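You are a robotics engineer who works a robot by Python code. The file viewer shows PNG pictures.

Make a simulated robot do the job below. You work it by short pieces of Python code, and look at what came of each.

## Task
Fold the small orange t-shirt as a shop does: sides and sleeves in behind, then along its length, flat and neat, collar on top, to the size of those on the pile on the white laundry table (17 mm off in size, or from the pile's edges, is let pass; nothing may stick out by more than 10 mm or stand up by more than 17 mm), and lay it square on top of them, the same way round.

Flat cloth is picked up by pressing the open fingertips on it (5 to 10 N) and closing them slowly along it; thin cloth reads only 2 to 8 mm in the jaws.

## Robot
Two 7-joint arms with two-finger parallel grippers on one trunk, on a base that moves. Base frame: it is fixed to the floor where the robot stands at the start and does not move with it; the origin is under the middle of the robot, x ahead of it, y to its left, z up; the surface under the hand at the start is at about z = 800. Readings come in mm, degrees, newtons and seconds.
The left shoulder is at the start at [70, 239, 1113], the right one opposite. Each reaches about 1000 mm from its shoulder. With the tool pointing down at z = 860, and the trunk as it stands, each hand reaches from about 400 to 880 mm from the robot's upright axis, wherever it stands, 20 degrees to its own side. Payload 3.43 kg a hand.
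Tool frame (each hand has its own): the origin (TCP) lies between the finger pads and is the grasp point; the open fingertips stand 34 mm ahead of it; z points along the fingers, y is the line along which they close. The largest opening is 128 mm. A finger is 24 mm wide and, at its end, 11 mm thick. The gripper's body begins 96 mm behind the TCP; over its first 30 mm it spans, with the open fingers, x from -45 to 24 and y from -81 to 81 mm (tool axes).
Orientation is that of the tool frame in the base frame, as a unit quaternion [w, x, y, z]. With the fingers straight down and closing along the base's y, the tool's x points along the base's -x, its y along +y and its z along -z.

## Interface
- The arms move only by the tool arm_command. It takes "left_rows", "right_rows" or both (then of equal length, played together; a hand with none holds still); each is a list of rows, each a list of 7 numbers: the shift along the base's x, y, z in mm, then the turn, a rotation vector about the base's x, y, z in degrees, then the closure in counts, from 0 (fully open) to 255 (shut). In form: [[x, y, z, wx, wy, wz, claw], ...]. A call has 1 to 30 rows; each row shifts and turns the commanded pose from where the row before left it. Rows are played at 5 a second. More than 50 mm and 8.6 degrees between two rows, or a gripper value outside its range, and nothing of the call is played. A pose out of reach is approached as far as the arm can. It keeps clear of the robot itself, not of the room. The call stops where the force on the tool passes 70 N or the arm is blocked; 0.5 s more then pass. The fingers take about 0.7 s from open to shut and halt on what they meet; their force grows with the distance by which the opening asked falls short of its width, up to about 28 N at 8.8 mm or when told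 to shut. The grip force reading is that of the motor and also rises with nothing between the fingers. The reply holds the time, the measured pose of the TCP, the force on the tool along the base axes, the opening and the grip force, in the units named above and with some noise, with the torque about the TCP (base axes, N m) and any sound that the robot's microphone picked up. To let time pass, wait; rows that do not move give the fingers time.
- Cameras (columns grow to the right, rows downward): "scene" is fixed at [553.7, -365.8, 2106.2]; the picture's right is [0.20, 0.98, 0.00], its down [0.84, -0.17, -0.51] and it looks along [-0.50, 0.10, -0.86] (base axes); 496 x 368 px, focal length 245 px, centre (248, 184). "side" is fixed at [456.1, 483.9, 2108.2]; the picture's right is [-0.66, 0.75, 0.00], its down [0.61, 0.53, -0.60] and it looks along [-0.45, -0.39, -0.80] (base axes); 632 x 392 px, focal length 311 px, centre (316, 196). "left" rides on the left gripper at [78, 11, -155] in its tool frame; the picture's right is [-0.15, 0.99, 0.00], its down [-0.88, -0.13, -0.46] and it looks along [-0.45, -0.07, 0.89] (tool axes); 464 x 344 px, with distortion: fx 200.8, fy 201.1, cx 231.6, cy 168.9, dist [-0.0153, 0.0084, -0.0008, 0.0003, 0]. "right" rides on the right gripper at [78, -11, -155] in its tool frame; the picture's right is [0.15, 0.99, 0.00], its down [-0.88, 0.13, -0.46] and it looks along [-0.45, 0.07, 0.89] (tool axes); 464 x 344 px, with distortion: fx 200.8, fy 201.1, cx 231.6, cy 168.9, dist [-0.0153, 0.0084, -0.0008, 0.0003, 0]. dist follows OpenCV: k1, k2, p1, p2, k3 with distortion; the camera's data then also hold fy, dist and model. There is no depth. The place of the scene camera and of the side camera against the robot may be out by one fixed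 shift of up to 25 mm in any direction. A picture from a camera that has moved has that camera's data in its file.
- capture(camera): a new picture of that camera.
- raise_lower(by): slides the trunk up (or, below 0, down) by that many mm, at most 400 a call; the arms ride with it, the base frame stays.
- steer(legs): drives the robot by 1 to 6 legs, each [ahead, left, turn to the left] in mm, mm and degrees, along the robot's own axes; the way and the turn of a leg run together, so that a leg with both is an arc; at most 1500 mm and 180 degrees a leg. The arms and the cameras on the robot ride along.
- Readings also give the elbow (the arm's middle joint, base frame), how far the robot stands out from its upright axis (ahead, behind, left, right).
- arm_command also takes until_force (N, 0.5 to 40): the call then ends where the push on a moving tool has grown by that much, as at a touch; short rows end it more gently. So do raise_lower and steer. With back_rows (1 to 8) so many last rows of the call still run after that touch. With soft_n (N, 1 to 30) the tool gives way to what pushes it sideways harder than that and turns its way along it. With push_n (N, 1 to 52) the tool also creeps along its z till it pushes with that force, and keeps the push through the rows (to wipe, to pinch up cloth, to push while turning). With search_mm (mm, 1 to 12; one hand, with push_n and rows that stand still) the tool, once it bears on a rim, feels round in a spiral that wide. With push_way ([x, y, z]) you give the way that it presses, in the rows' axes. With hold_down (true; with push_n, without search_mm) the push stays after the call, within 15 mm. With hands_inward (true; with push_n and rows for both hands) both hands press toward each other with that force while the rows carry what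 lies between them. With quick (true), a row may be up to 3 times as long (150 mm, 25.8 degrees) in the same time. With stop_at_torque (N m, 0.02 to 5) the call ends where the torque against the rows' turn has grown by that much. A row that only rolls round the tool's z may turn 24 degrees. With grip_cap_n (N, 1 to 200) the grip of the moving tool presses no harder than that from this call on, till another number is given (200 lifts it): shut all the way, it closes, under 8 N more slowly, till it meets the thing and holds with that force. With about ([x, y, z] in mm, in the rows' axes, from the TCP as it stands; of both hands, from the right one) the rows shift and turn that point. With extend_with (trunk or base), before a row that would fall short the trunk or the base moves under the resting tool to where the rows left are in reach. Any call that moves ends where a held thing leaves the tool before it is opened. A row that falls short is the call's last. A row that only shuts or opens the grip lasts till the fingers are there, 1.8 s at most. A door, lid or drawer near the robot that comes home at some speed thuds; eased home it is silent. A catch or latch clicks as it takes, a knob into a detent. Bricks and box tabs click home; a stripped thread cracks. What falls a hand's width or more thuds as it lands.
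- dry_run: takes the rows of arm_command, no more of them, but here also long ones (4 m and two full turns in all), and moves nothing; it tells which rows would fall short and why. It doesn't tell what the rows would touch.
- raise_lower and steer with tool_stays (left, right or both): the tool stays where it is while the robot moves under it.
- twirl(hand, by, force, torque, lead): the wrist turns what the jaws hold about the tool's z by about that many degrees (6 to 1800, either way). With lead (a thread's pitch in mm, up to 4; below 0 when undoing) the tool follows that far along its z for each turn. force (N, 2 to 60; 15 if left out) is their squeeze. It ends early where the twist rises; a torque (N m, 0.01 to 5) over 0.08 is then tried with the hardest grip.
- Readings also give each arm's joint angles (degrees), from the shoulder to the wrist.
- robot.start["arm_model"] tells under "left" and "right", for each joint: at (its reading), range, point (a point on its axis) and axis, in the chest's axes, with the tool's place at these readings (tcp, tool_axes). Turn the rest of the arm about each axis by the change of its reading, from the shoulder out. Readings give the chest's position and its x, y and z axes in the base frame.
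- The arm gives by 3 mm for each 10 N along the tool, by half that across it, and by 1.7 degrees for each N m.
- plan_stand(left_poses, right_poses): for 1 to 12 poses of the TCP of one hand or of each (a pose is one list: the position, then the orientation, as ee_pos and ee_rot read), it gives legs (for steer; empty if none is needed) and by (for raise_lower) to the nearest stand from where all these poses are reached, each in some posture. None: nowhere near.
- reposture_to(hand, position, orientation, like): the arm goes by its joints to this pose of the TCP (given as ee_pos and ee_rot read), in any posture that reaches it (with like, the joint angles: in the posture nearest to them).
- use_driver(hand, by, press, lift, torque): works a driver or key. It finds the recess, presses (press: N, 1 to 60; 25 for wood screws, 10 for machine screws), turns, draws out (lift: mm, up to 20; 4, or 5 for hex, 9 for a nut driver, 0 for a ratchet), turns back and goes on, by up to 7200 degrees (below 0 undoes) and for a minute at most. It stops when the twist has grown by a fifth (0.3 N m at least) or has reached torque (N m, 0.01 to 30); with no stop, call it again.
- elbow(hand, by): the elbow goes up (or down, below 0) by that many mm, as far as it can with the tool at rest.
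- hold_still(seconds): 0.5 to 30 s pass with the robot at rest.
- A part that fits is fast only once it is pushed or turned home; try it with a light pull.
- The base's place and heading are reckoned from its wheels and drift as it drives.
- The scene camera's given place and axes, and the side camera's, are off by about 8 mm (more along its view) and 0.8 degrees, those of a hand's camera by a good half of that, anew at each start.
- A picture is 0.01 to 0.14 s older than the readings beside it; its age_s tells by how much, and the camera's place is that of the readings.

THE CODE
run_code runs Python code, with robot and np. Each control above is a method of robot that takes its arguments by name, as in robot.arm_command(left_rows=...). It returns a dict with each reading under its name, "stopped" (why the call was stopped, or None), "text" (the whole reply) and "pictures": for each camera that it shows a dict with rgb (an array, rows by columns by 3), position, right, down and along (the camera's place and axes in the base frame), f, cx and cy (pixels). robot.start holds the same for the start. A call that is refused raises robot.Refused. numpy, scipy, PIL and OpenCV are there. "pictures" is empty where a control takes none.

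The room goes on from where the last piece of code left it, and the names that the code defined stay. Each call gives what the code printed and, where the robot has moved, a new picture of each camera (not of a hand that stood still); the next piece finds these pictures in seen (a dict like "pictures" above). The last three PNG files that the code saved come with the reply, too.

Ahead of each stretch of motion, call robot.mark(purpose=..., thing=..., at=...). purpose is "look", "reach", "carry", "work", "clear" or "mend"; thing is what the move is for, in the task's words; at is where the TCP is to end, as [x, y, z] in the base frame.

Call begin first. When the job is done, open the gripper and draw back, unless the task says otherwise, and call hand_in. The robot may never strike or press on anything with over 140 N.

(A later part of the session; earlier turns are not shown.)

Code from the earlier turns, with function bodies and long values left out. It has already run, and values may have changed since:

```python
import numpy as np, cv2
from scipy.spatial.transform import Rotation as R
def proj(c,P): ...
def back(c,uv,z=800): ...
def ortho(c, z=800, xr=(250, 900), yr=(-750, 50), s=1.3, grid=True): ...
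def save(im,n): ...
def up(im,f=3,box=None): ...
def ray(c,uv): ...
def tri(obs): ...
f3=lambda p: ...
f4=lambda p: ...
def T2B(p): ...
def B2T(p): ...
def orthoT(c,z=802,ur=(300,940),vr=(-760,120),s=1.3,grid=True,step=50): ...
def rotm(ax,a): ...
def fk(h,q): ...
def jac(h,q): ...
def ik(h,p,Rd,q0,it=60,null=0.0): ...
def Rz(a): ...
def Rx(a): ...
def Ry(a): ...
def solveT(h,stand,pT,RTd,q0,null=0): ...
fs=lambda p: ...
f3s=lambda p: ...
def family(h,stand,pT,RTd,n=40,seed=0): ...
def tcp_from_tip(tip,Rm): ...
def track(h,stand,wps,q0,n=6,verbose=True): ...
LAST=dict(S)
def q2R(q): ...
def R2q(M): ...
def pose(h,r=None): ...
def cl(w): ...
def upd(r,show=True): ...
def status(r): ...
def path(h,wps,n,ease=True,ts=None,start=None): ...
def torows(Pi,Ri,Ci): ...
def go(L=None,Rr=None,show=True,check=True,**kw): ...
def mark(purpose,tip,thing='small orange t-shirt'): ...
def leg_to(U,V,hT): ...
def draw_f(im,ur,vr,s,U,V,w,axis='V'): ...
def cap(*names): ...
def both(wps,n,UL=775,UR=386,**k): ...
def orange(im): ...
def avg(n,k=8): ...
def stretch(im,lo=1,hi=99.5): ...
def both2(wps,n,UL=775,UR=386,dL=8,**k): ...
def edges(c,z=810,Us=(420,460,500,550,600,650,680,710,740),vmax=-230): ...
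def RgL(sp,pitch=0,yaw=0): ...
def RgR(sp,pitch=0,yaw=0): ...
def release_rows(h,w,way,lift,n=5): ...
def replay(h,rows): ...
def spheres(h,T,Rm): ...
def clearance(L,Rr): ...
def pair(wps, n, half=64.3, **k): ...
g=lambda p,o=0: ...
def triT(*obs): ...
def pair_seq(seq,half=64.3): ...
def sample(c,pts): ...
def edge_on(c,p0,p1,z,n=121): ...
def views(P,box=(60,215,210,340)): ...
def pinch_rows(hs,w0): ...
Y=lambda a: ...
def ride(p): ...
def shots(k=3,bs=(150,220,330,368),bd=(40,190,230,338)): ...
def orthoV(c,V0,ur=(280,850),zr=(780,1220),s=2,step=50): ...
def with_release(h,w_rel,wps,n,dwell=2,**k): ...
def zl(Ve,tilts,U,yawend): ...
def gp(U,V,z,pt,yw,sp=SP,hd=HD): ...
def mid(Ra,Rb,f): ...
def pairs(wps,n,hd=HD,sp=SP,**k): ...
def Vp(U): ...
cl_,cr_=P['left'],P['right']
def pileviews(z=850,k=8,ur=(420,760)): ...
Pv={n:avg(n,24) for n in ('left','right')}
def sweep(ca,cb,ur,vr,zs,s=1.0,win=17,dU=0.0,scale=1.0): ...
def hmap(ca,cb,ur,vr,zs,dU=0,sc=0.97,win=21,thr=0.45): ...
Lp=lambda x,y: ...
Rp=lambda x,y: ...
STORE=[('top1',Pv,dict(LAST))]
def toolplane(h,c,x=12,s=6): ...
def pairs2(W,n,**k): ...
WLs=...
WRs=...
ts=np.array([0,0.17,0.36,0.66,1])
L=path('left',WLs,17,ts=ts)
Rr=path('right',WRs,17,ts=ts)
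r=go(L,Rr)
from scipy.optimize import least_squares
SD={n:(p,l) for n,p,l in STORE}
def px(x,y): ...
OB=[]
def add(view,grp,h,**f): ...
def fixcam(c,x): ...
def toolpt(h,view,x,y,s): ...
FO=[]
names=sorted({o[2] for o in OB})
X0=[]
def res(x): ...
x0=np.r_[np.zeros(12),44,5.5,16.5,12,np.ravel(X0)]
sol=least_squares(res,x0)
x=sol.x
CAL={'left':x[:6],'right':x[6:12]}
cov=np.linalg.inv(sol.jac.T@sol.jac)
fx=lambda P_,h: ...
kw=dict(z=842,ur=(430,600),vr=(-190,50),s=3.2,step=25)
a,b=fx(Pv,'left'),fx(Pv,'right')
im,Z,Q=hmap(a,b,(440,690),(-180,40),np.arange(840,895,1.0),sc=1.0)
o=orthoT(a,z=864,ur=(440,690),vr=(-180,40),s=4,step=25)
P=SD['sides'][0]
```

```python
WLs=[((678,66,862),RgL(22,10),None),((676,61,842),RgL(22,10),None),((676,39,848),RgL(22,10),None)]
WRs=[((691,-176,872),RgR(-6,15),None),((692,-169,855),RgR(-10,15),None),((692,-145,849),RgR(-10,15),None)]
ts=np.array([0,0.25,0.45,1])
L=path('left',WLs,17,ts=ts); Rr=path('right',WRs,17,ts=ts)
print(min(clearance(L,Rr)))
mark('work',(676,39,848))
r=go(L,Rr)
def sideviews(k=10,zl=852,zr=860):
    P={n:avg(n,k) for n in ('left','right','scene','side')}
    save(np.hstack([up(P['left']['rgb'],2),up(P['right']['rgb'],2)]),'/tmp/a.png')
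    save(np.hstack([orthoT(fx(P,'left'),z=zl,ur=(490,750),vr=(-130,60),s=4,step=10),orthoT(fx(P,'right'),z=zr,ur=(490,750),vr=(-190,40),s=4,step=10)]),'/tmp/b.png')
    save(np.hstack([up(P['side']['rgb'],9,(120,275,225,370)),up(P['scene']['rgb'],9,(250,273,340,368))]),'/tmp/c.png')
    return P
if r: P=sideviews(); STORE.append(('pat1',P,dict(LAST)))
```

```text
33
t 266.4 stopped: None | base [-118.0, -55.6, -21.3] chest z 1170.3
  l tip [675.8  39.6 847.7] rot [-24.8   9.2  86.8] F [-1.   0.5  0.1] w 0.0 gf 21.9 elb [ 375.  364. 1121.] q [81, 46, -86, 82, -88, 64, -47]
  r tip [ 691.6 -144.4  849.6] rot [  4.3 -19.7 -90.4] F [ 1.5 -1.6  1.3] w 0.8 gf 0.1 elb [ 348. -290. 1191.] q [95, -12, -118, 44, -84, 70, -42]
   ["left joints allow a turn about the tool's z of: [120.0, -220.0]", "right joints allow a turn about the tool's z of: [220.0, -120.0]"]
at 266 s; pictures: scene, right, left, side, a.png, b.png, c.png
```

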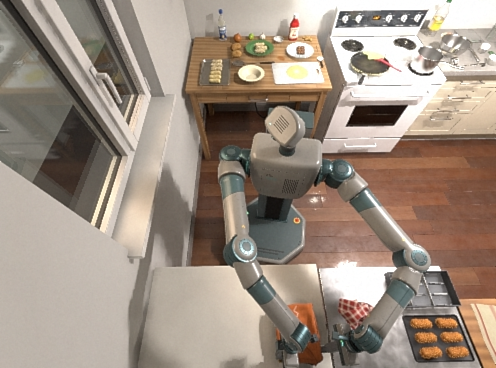

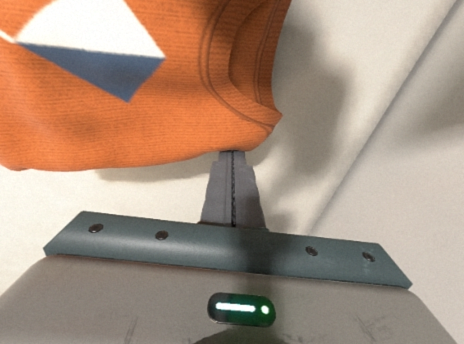

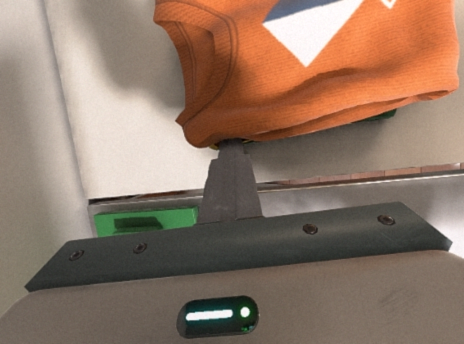

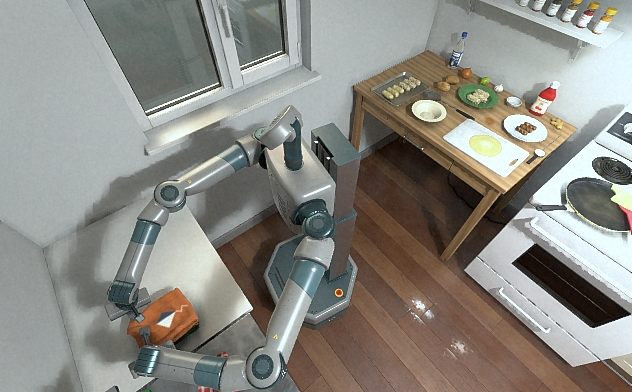

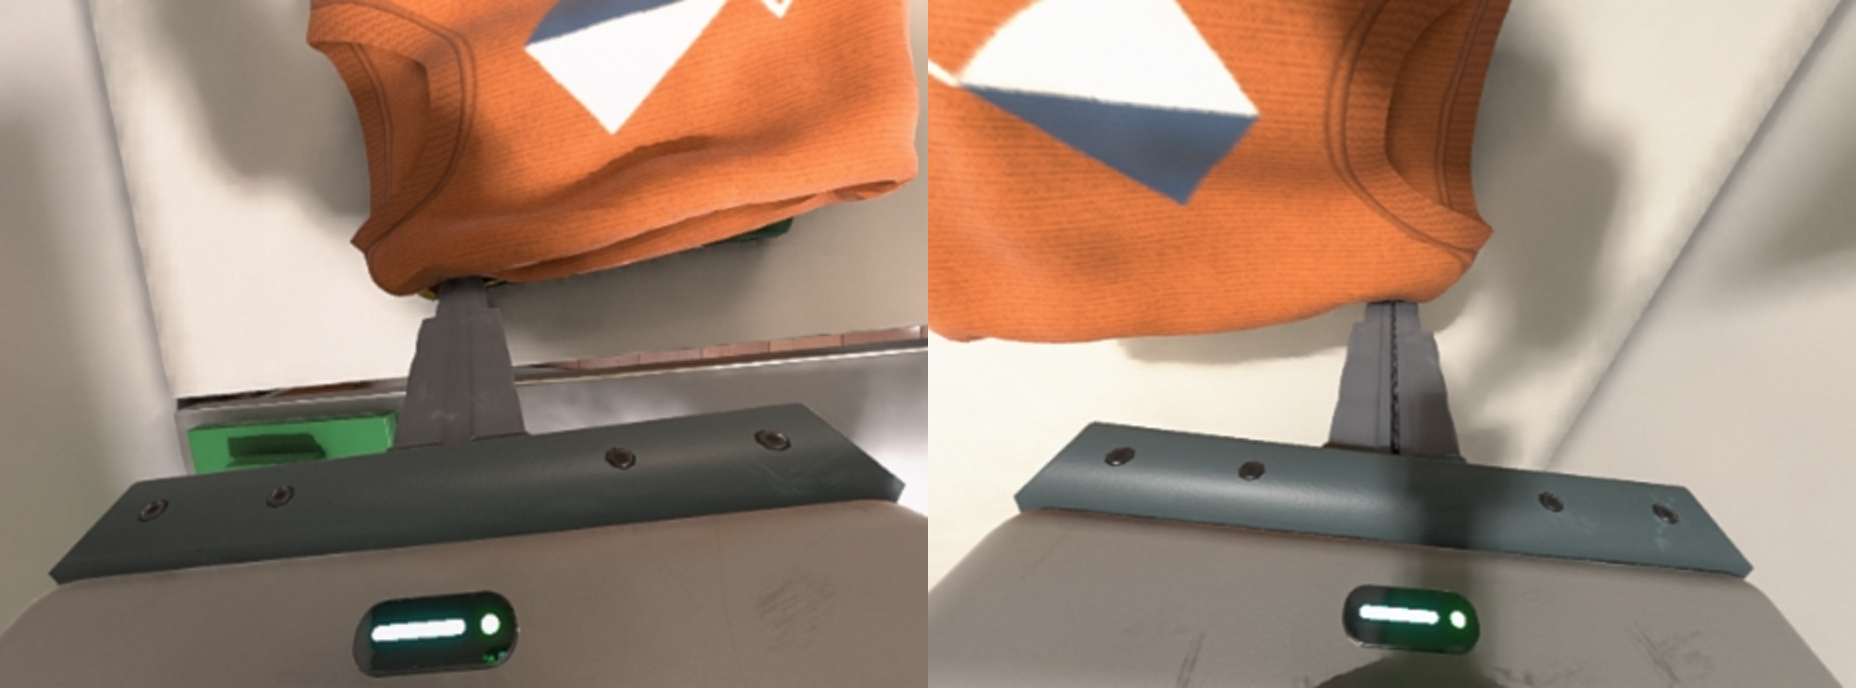

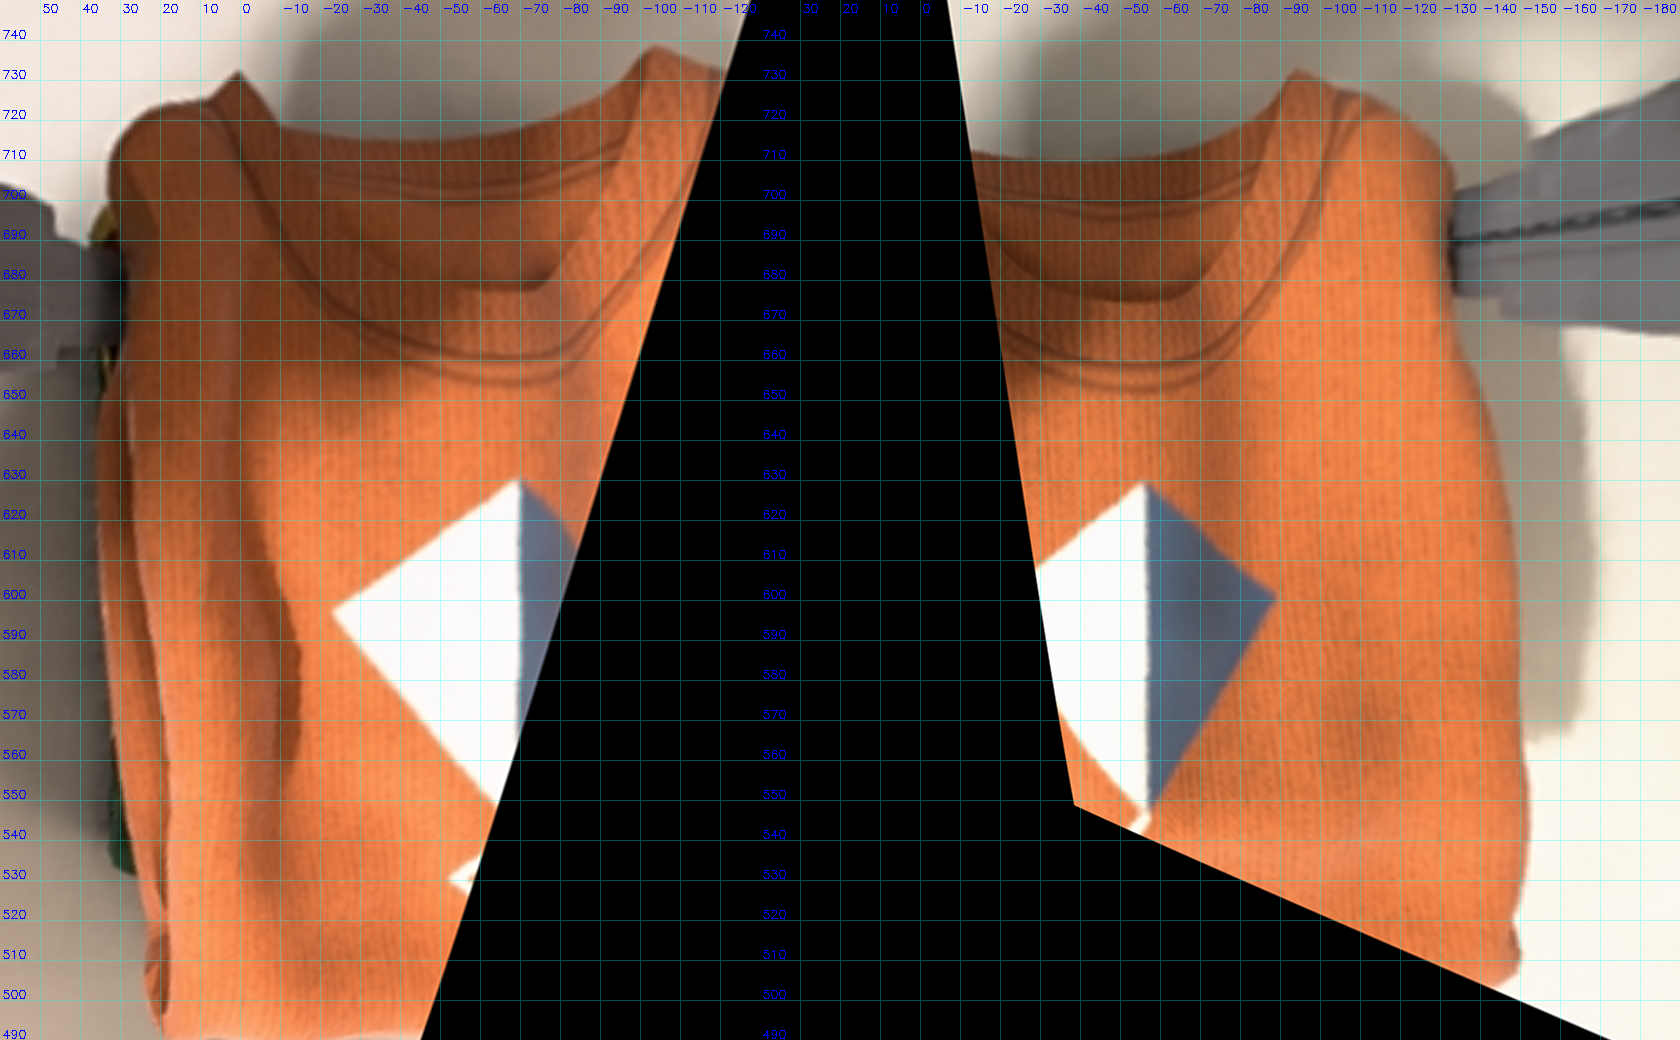

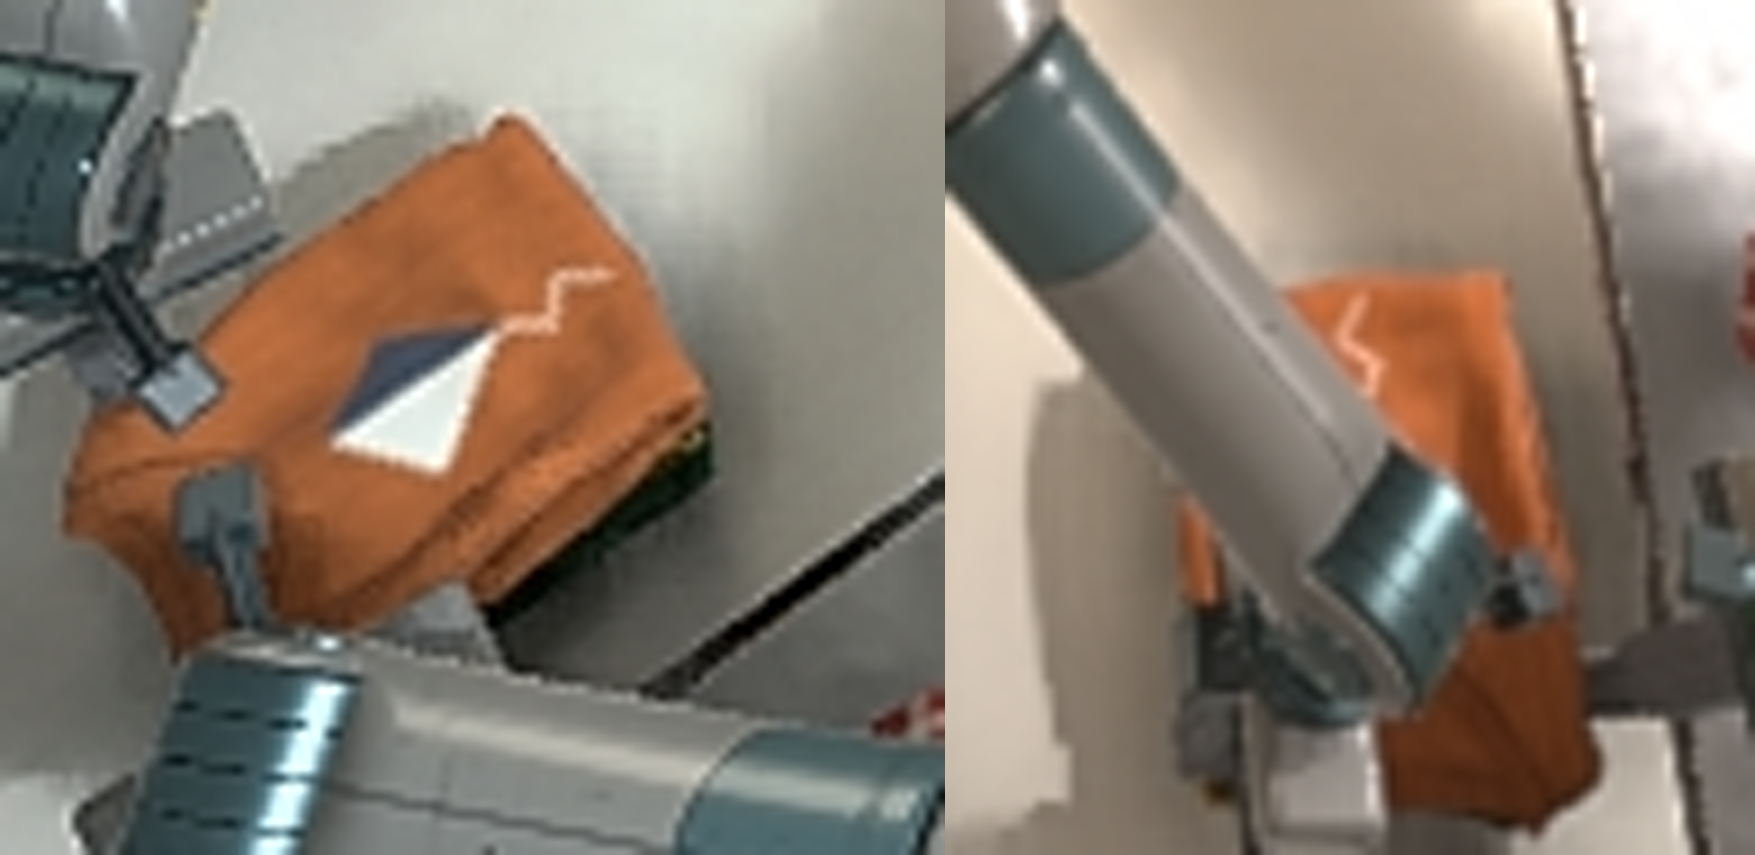

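```python
WLs=[((676,56,848),RgL(22,10),None),((680,64,880),RgL(22,10),None)]
WRs=[((691,-163,852),RgR(-8,15),None),((688,-175,882),RgR(2,15),None)]
ts=np.array([0,0.5,1])
L=path('left',WLs,8,ts=ts); Rr=path('right',WRs,8,ts=ts)
mark('clear',(680,64,880))
r=go(L,Rr)
if r: P=sideviews(); STORE.append(('pat1off',P,dict(LAST)))
```

```text
t 268.5 stopped: None | base [-118.0, -55.6, -21.3] chest z 1170.5
  l tip [680.5  64.1 879.7] rot [-24.8   9.6  86.5] F [-1.1  0.2 -0.3] w 0.0 gf 22.4 elb [ 369.  377. 1135.] q [83, 48, -84, 82, -85, 67, -50]
  r tip [ 688.  -174.8  881.4] rot [ 13.  -10.2 -89.3] F [-0.3 -0.2 -1.2] w 0.8 gf 0.1 elb [ 344. -376. 1219.] q [98, 0, -114, 56, -79, 63, -46]
   ["left joints allow a turn about the tool's z of: [120.0, -220.0]", "right joints allow a turn about the tool's z of: [230.0, -120.0]"]
at 269 s; pictures: scene, right, left, side, a.png, b.png, c.png
```

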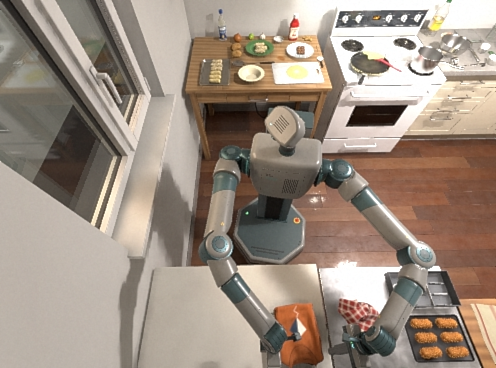

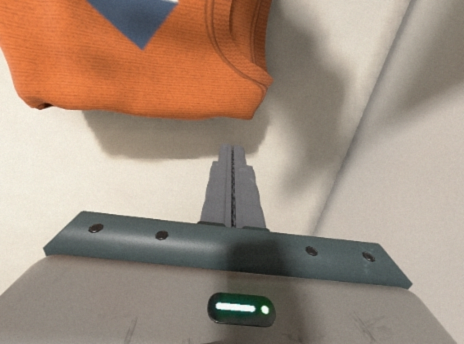

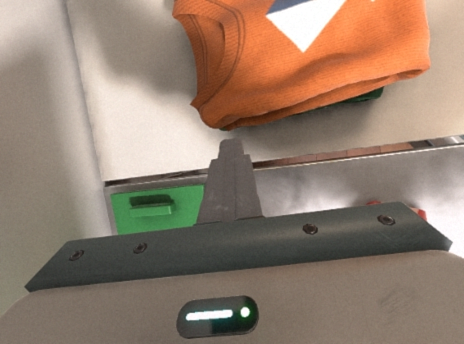

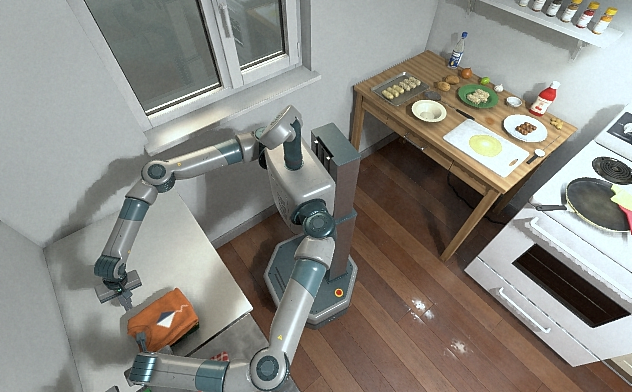

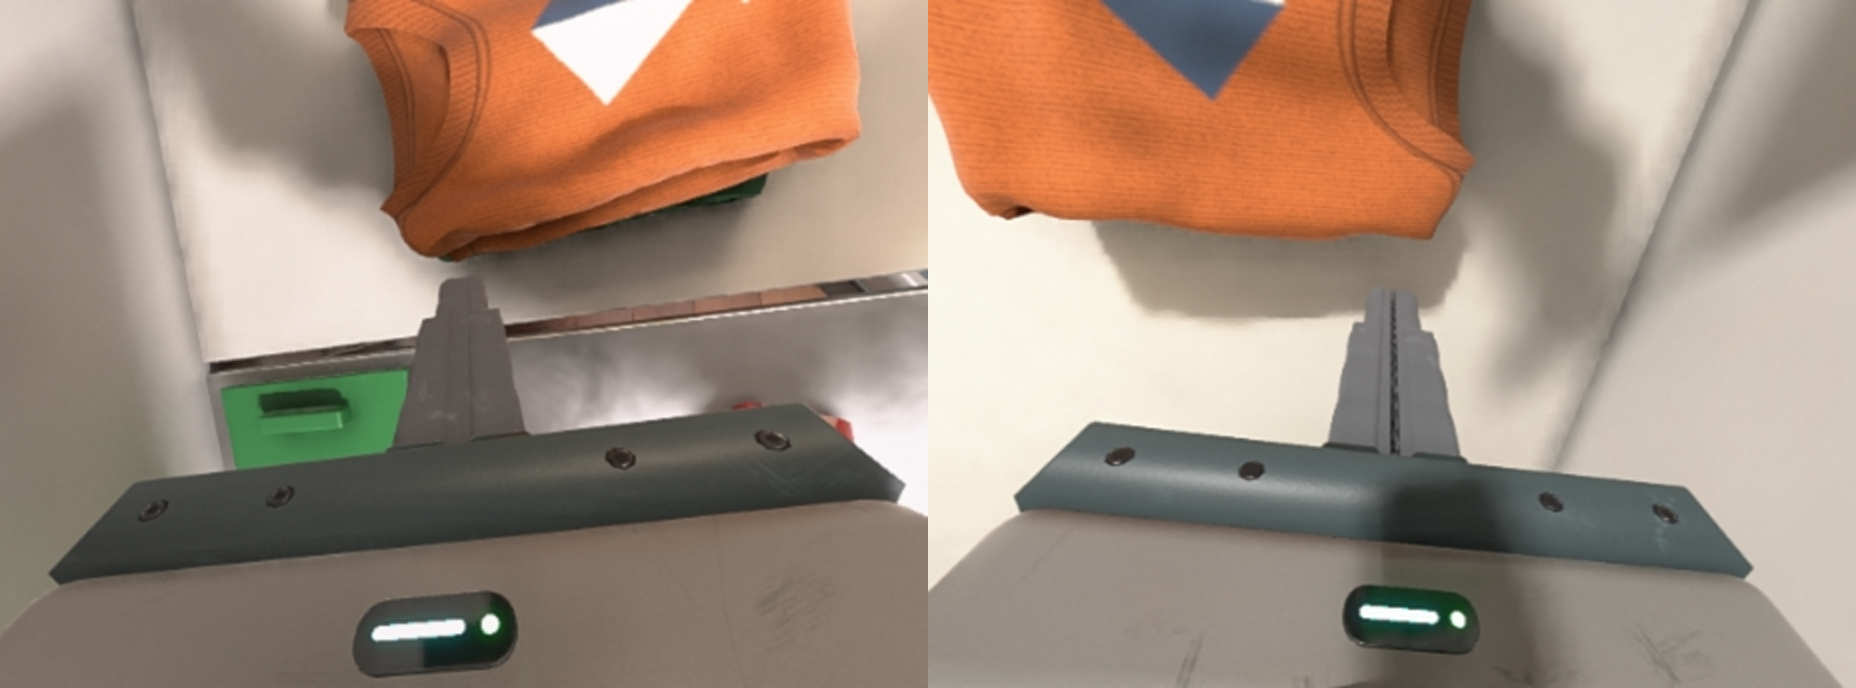

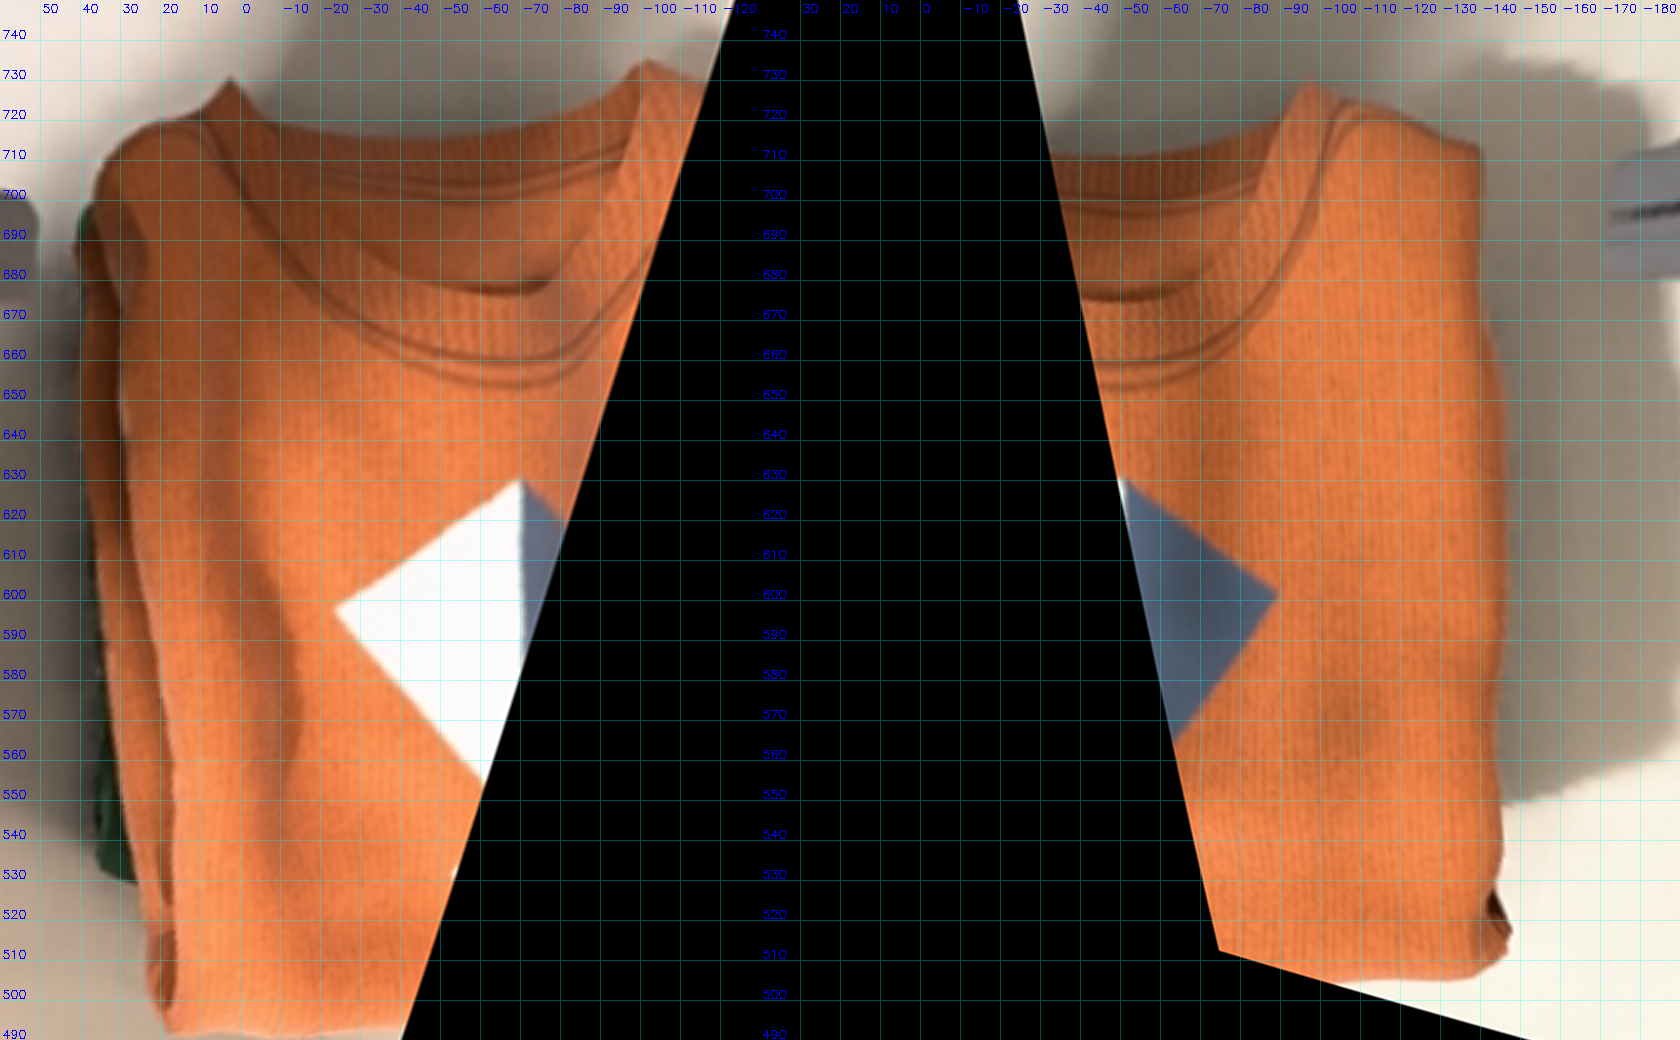

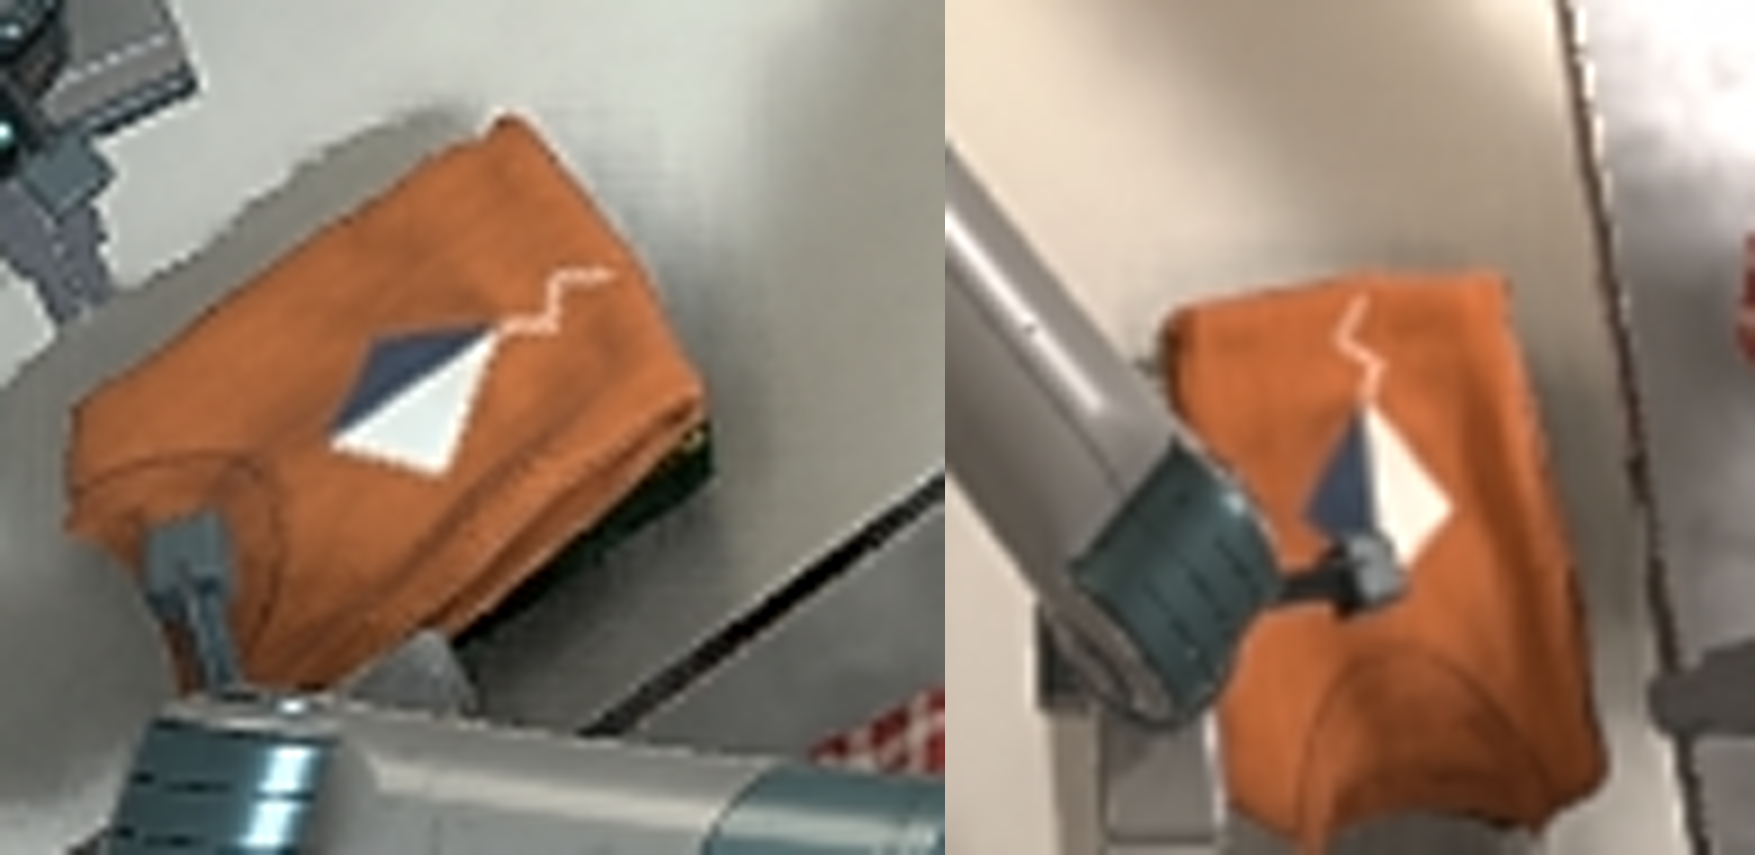

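```python
a,b=gp(600,-57,975,6,2,hd=78,sp=22)
L=path('left',[((662,55,925),None,None),(a[0],a[1],None)],10); Rr=path('right',[((668,-165,925),RgR(10,11),None),(b[0],b[1],None)],10)
print(min(clearance(L,Rr)))
mark('clear',a[0])
r=go(L,Rr)
def topviews(k=24):
    P={n:avg(n,k) for n in ('left','right')}; P.update({n:avg(n,6) for n in ('scene','side')})
    a,b=fx(P,'left'),fx(P,'right')
    for c in (a,b): c['g']=c['rgb'].astype(np.float32).mean(2)
    im,Z,Q=hmap(a,b,(490,750),(-170,55),np.arange(845,895,1.0),sc=1.0,win=17)
    save(np.hstack([im,orthoT(a,z=865,ur=(490,750),vr=(-170,55),s=4,step=25)]),'/tmp/a.png')
    save(np.hstack([up(stretch(P['left']['rgb']),4,(120,20,340,220)),up(stretch(P['right']['rgb']),4,(130,20,350,220))]),'/tmp/b.png')
    return P,a,b,Z,Q
if r: P,ca,cb,Z,Q=topviews(); STORE.append(('top2',P,dict(LAST)))
```

```text
111
t 272.0 stopped: None | base [-118.0, -55.6, -21.3] chest z 1170.7
  l tip [597.5  21.  974.9] rot [-22.1  12.2  89.4] F [-1.3 -0.3 -0.3] w 0.0 gf 21.8 elb [ 361.  390. 1185.] q [92, 50, -84, 98, -82, 75, -31]
  r tip [ 602.6 -134.8  974.8] rot [ 21.6  12.5 -85.8] F [-1.8 -1.3 -0.3] w 0.8 gf 0.1 elb [ 321. -461. 1249.] q [101, 12, -102, 72, -65, 66, -49]
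   ["left joints allow a turn about the tool's z of: [140.0, -200.0]", "right joints allow a turn about the tool's z of: [250.0, -120.0]"]
at 272 s; pictures: scene, right, left, side, a.png, b.png
```

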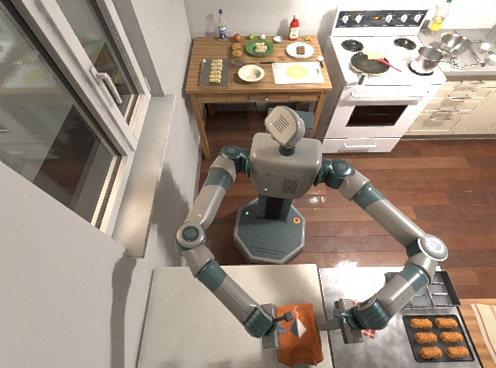

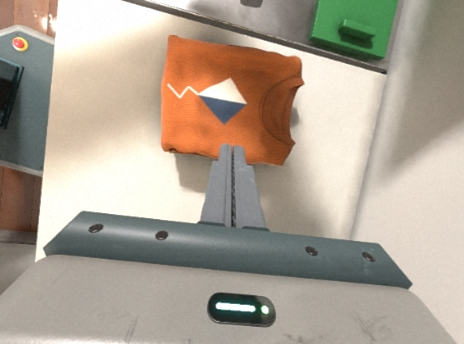

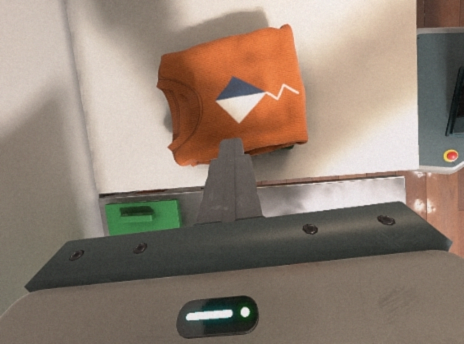

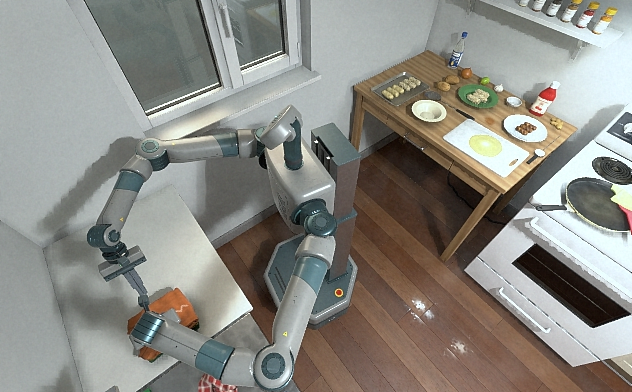

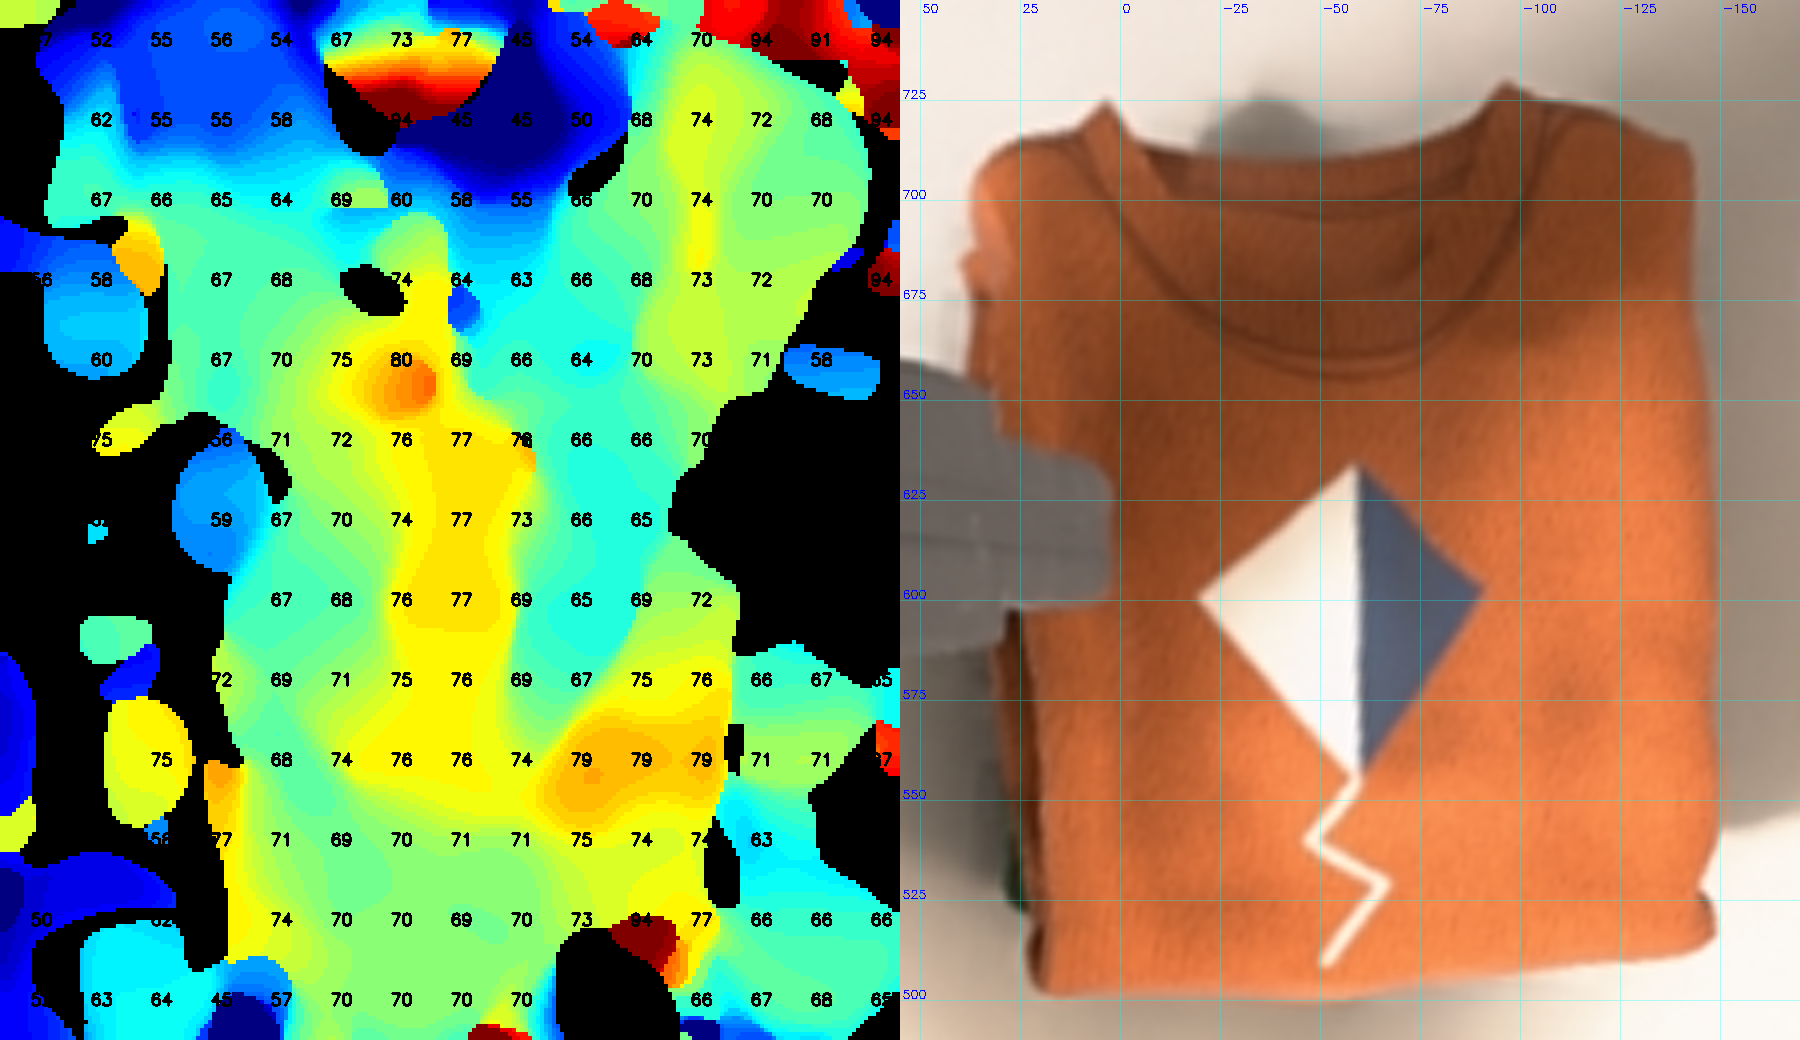

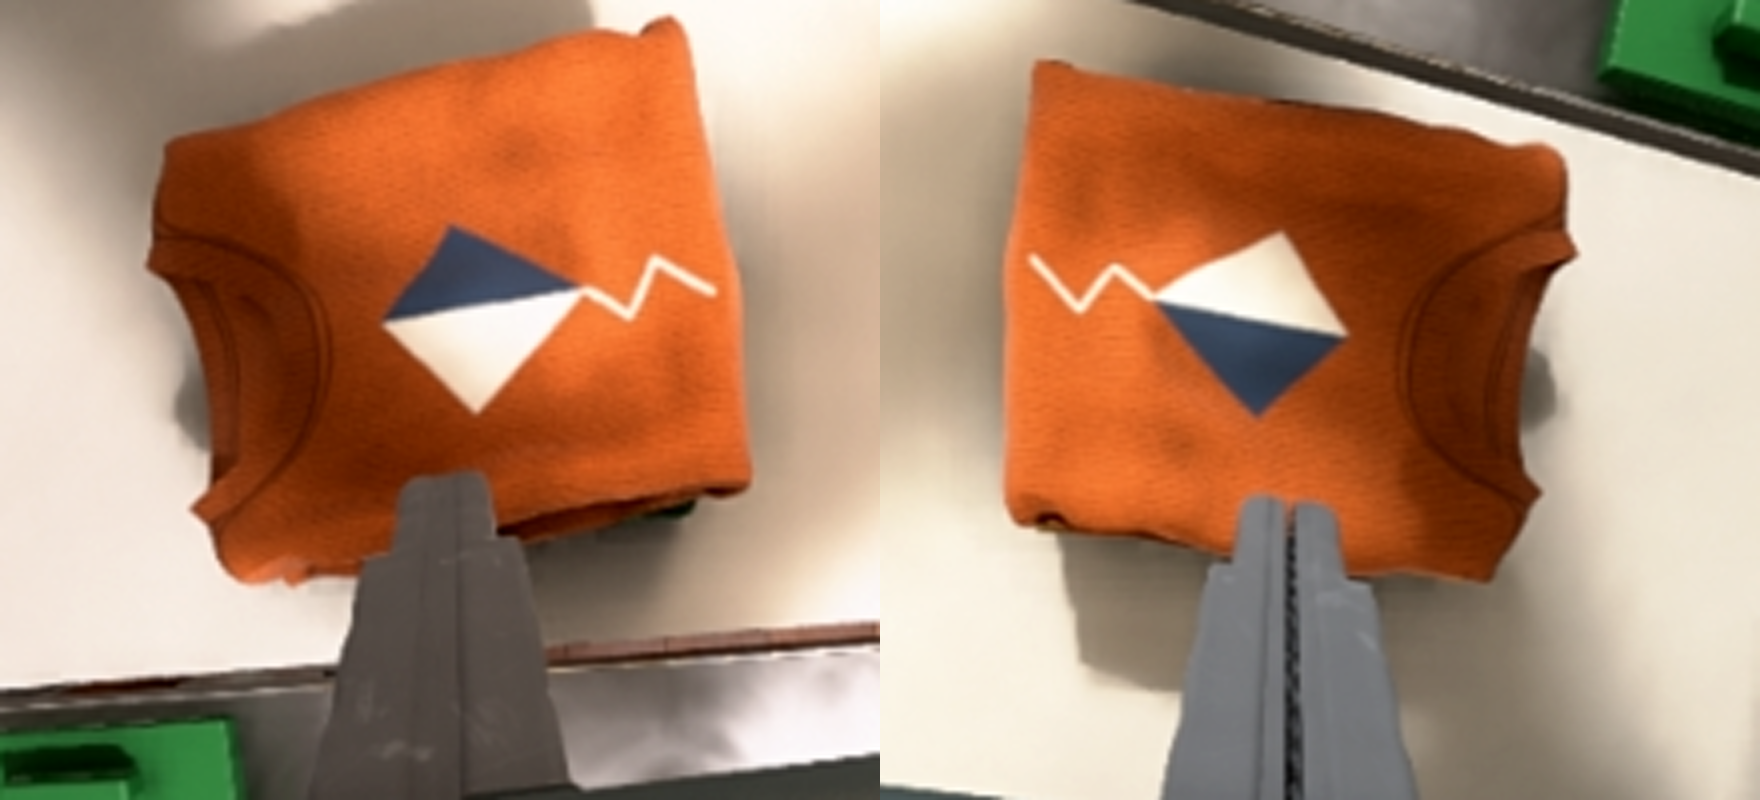

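```python
SD={n:(p,l) for n,p,l in STORE}
def prep(v,h):
    c=fx(SD[v][0],h); g=c['rgb'].astype(np.float32); c['g']=g.mean(2)
    return c
cams=[prep('top2','left'),prep('top2','right'),prep('pat1off','left'),prep('pat1off','right')]
def msweep(cams,pairs_,ur,vr,zs,win=6):
    us=ur[1]-np.arange(ur[1]-ur[0]); vs=vr[1]-np.arange(vr[1]-vr[0]); V,U=np.meshgrid(vs.astype(float),us.astype(float))
    out=[];cnt=[]
    bl=lambda x:cv2.GaussianBlur(x,(0,0),win)
    for z in zs:
        H=[];M=[]
        for c in cams:
            uv,_=proj(c,T2B(np.stack([U,V,np.full_like(U,z)],-1))); mx,my=uv[...,0].astype(np.float32),uv[...,1].astype(np.float32)
            rgb=c['rgb'].astype(np.float32); ok=((rgb[...,0]-rgb[...,2])>0.35*rgb[...,0]).astype(np.float32); ok=cv2.erode(ok,np.ones((3,3)))
            m=cv2.remap(ok,mx,my,cv2.INTER_LINEAR,borderValue=0); im=cv2.remap(np.log(c['g']+8),mx,my,cv2.INTER_CUBIC)
            nb=lambda s:cv2.GaussianBlur(im*m,(0,0),s)/(cv2.GaussianBlur(m,(0,0),s)+1e-4)
            H.append((nb(0.9)-nb(3))*m); M.append(m)
        s=0;w=0
        for i,j in pairs_:
            m=M[i]*M[j]; a,b=H[i]*m,H[j]*m; ww=bl(m); ww=ww*(ww>0.4)
            s=s+ww*bl(a*b)/np.sqrt(bl(a*a)*bl(b*b)+1e-12); w=w+ww
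        out.append(s/(w+0.15))
    return np.array(out)
def showZ(C,zs,thr=0.35):
    Z=zs[C.argmax(0)]; Q=C.max(0)
    im=cv2.applyColorMap(np.clip((Z-850)/40*255,0,255).astype(np.uint8),cv2.COLORMAP_JET)[...,::-1].copy(); im[Q<thr]=0
    im=cv2.resize(im,None,fx=4,fy=4,interpolation=cv2.INTER_NEAREST)
    for i in range(10,Z.shape[0],15):
        for j in range(5,Z.shape[1],10):
            if Q[i,j]>thr: cv2.putText(im,str(int(Z[i,j]-800)),(j*4-10,i*4+5),0,0.5,(0,0,0),2)
    return im,Z,Q
zs=np.arange(848,892,1.0)
C=msweep(cams,[(0,1),(0,2),(1,2),(1,3),(0,3)],(490,750),(-170,55),zs)
im,Z,Q=showZ(C,zs); save(np.hstack([im,orthoT(cams[1],z=868,ur=(490,750),vr=(-170,55),s=4,step=25)]),'/tmp/a.png')
m=Q>0.45; print(np.percentile(Z[m],[5,25,50,75,95,99]),m.sum())
```

```text
[859. 867. 871. 875. 880. 883.] 15862
at 272 s; pictures: a.png
```

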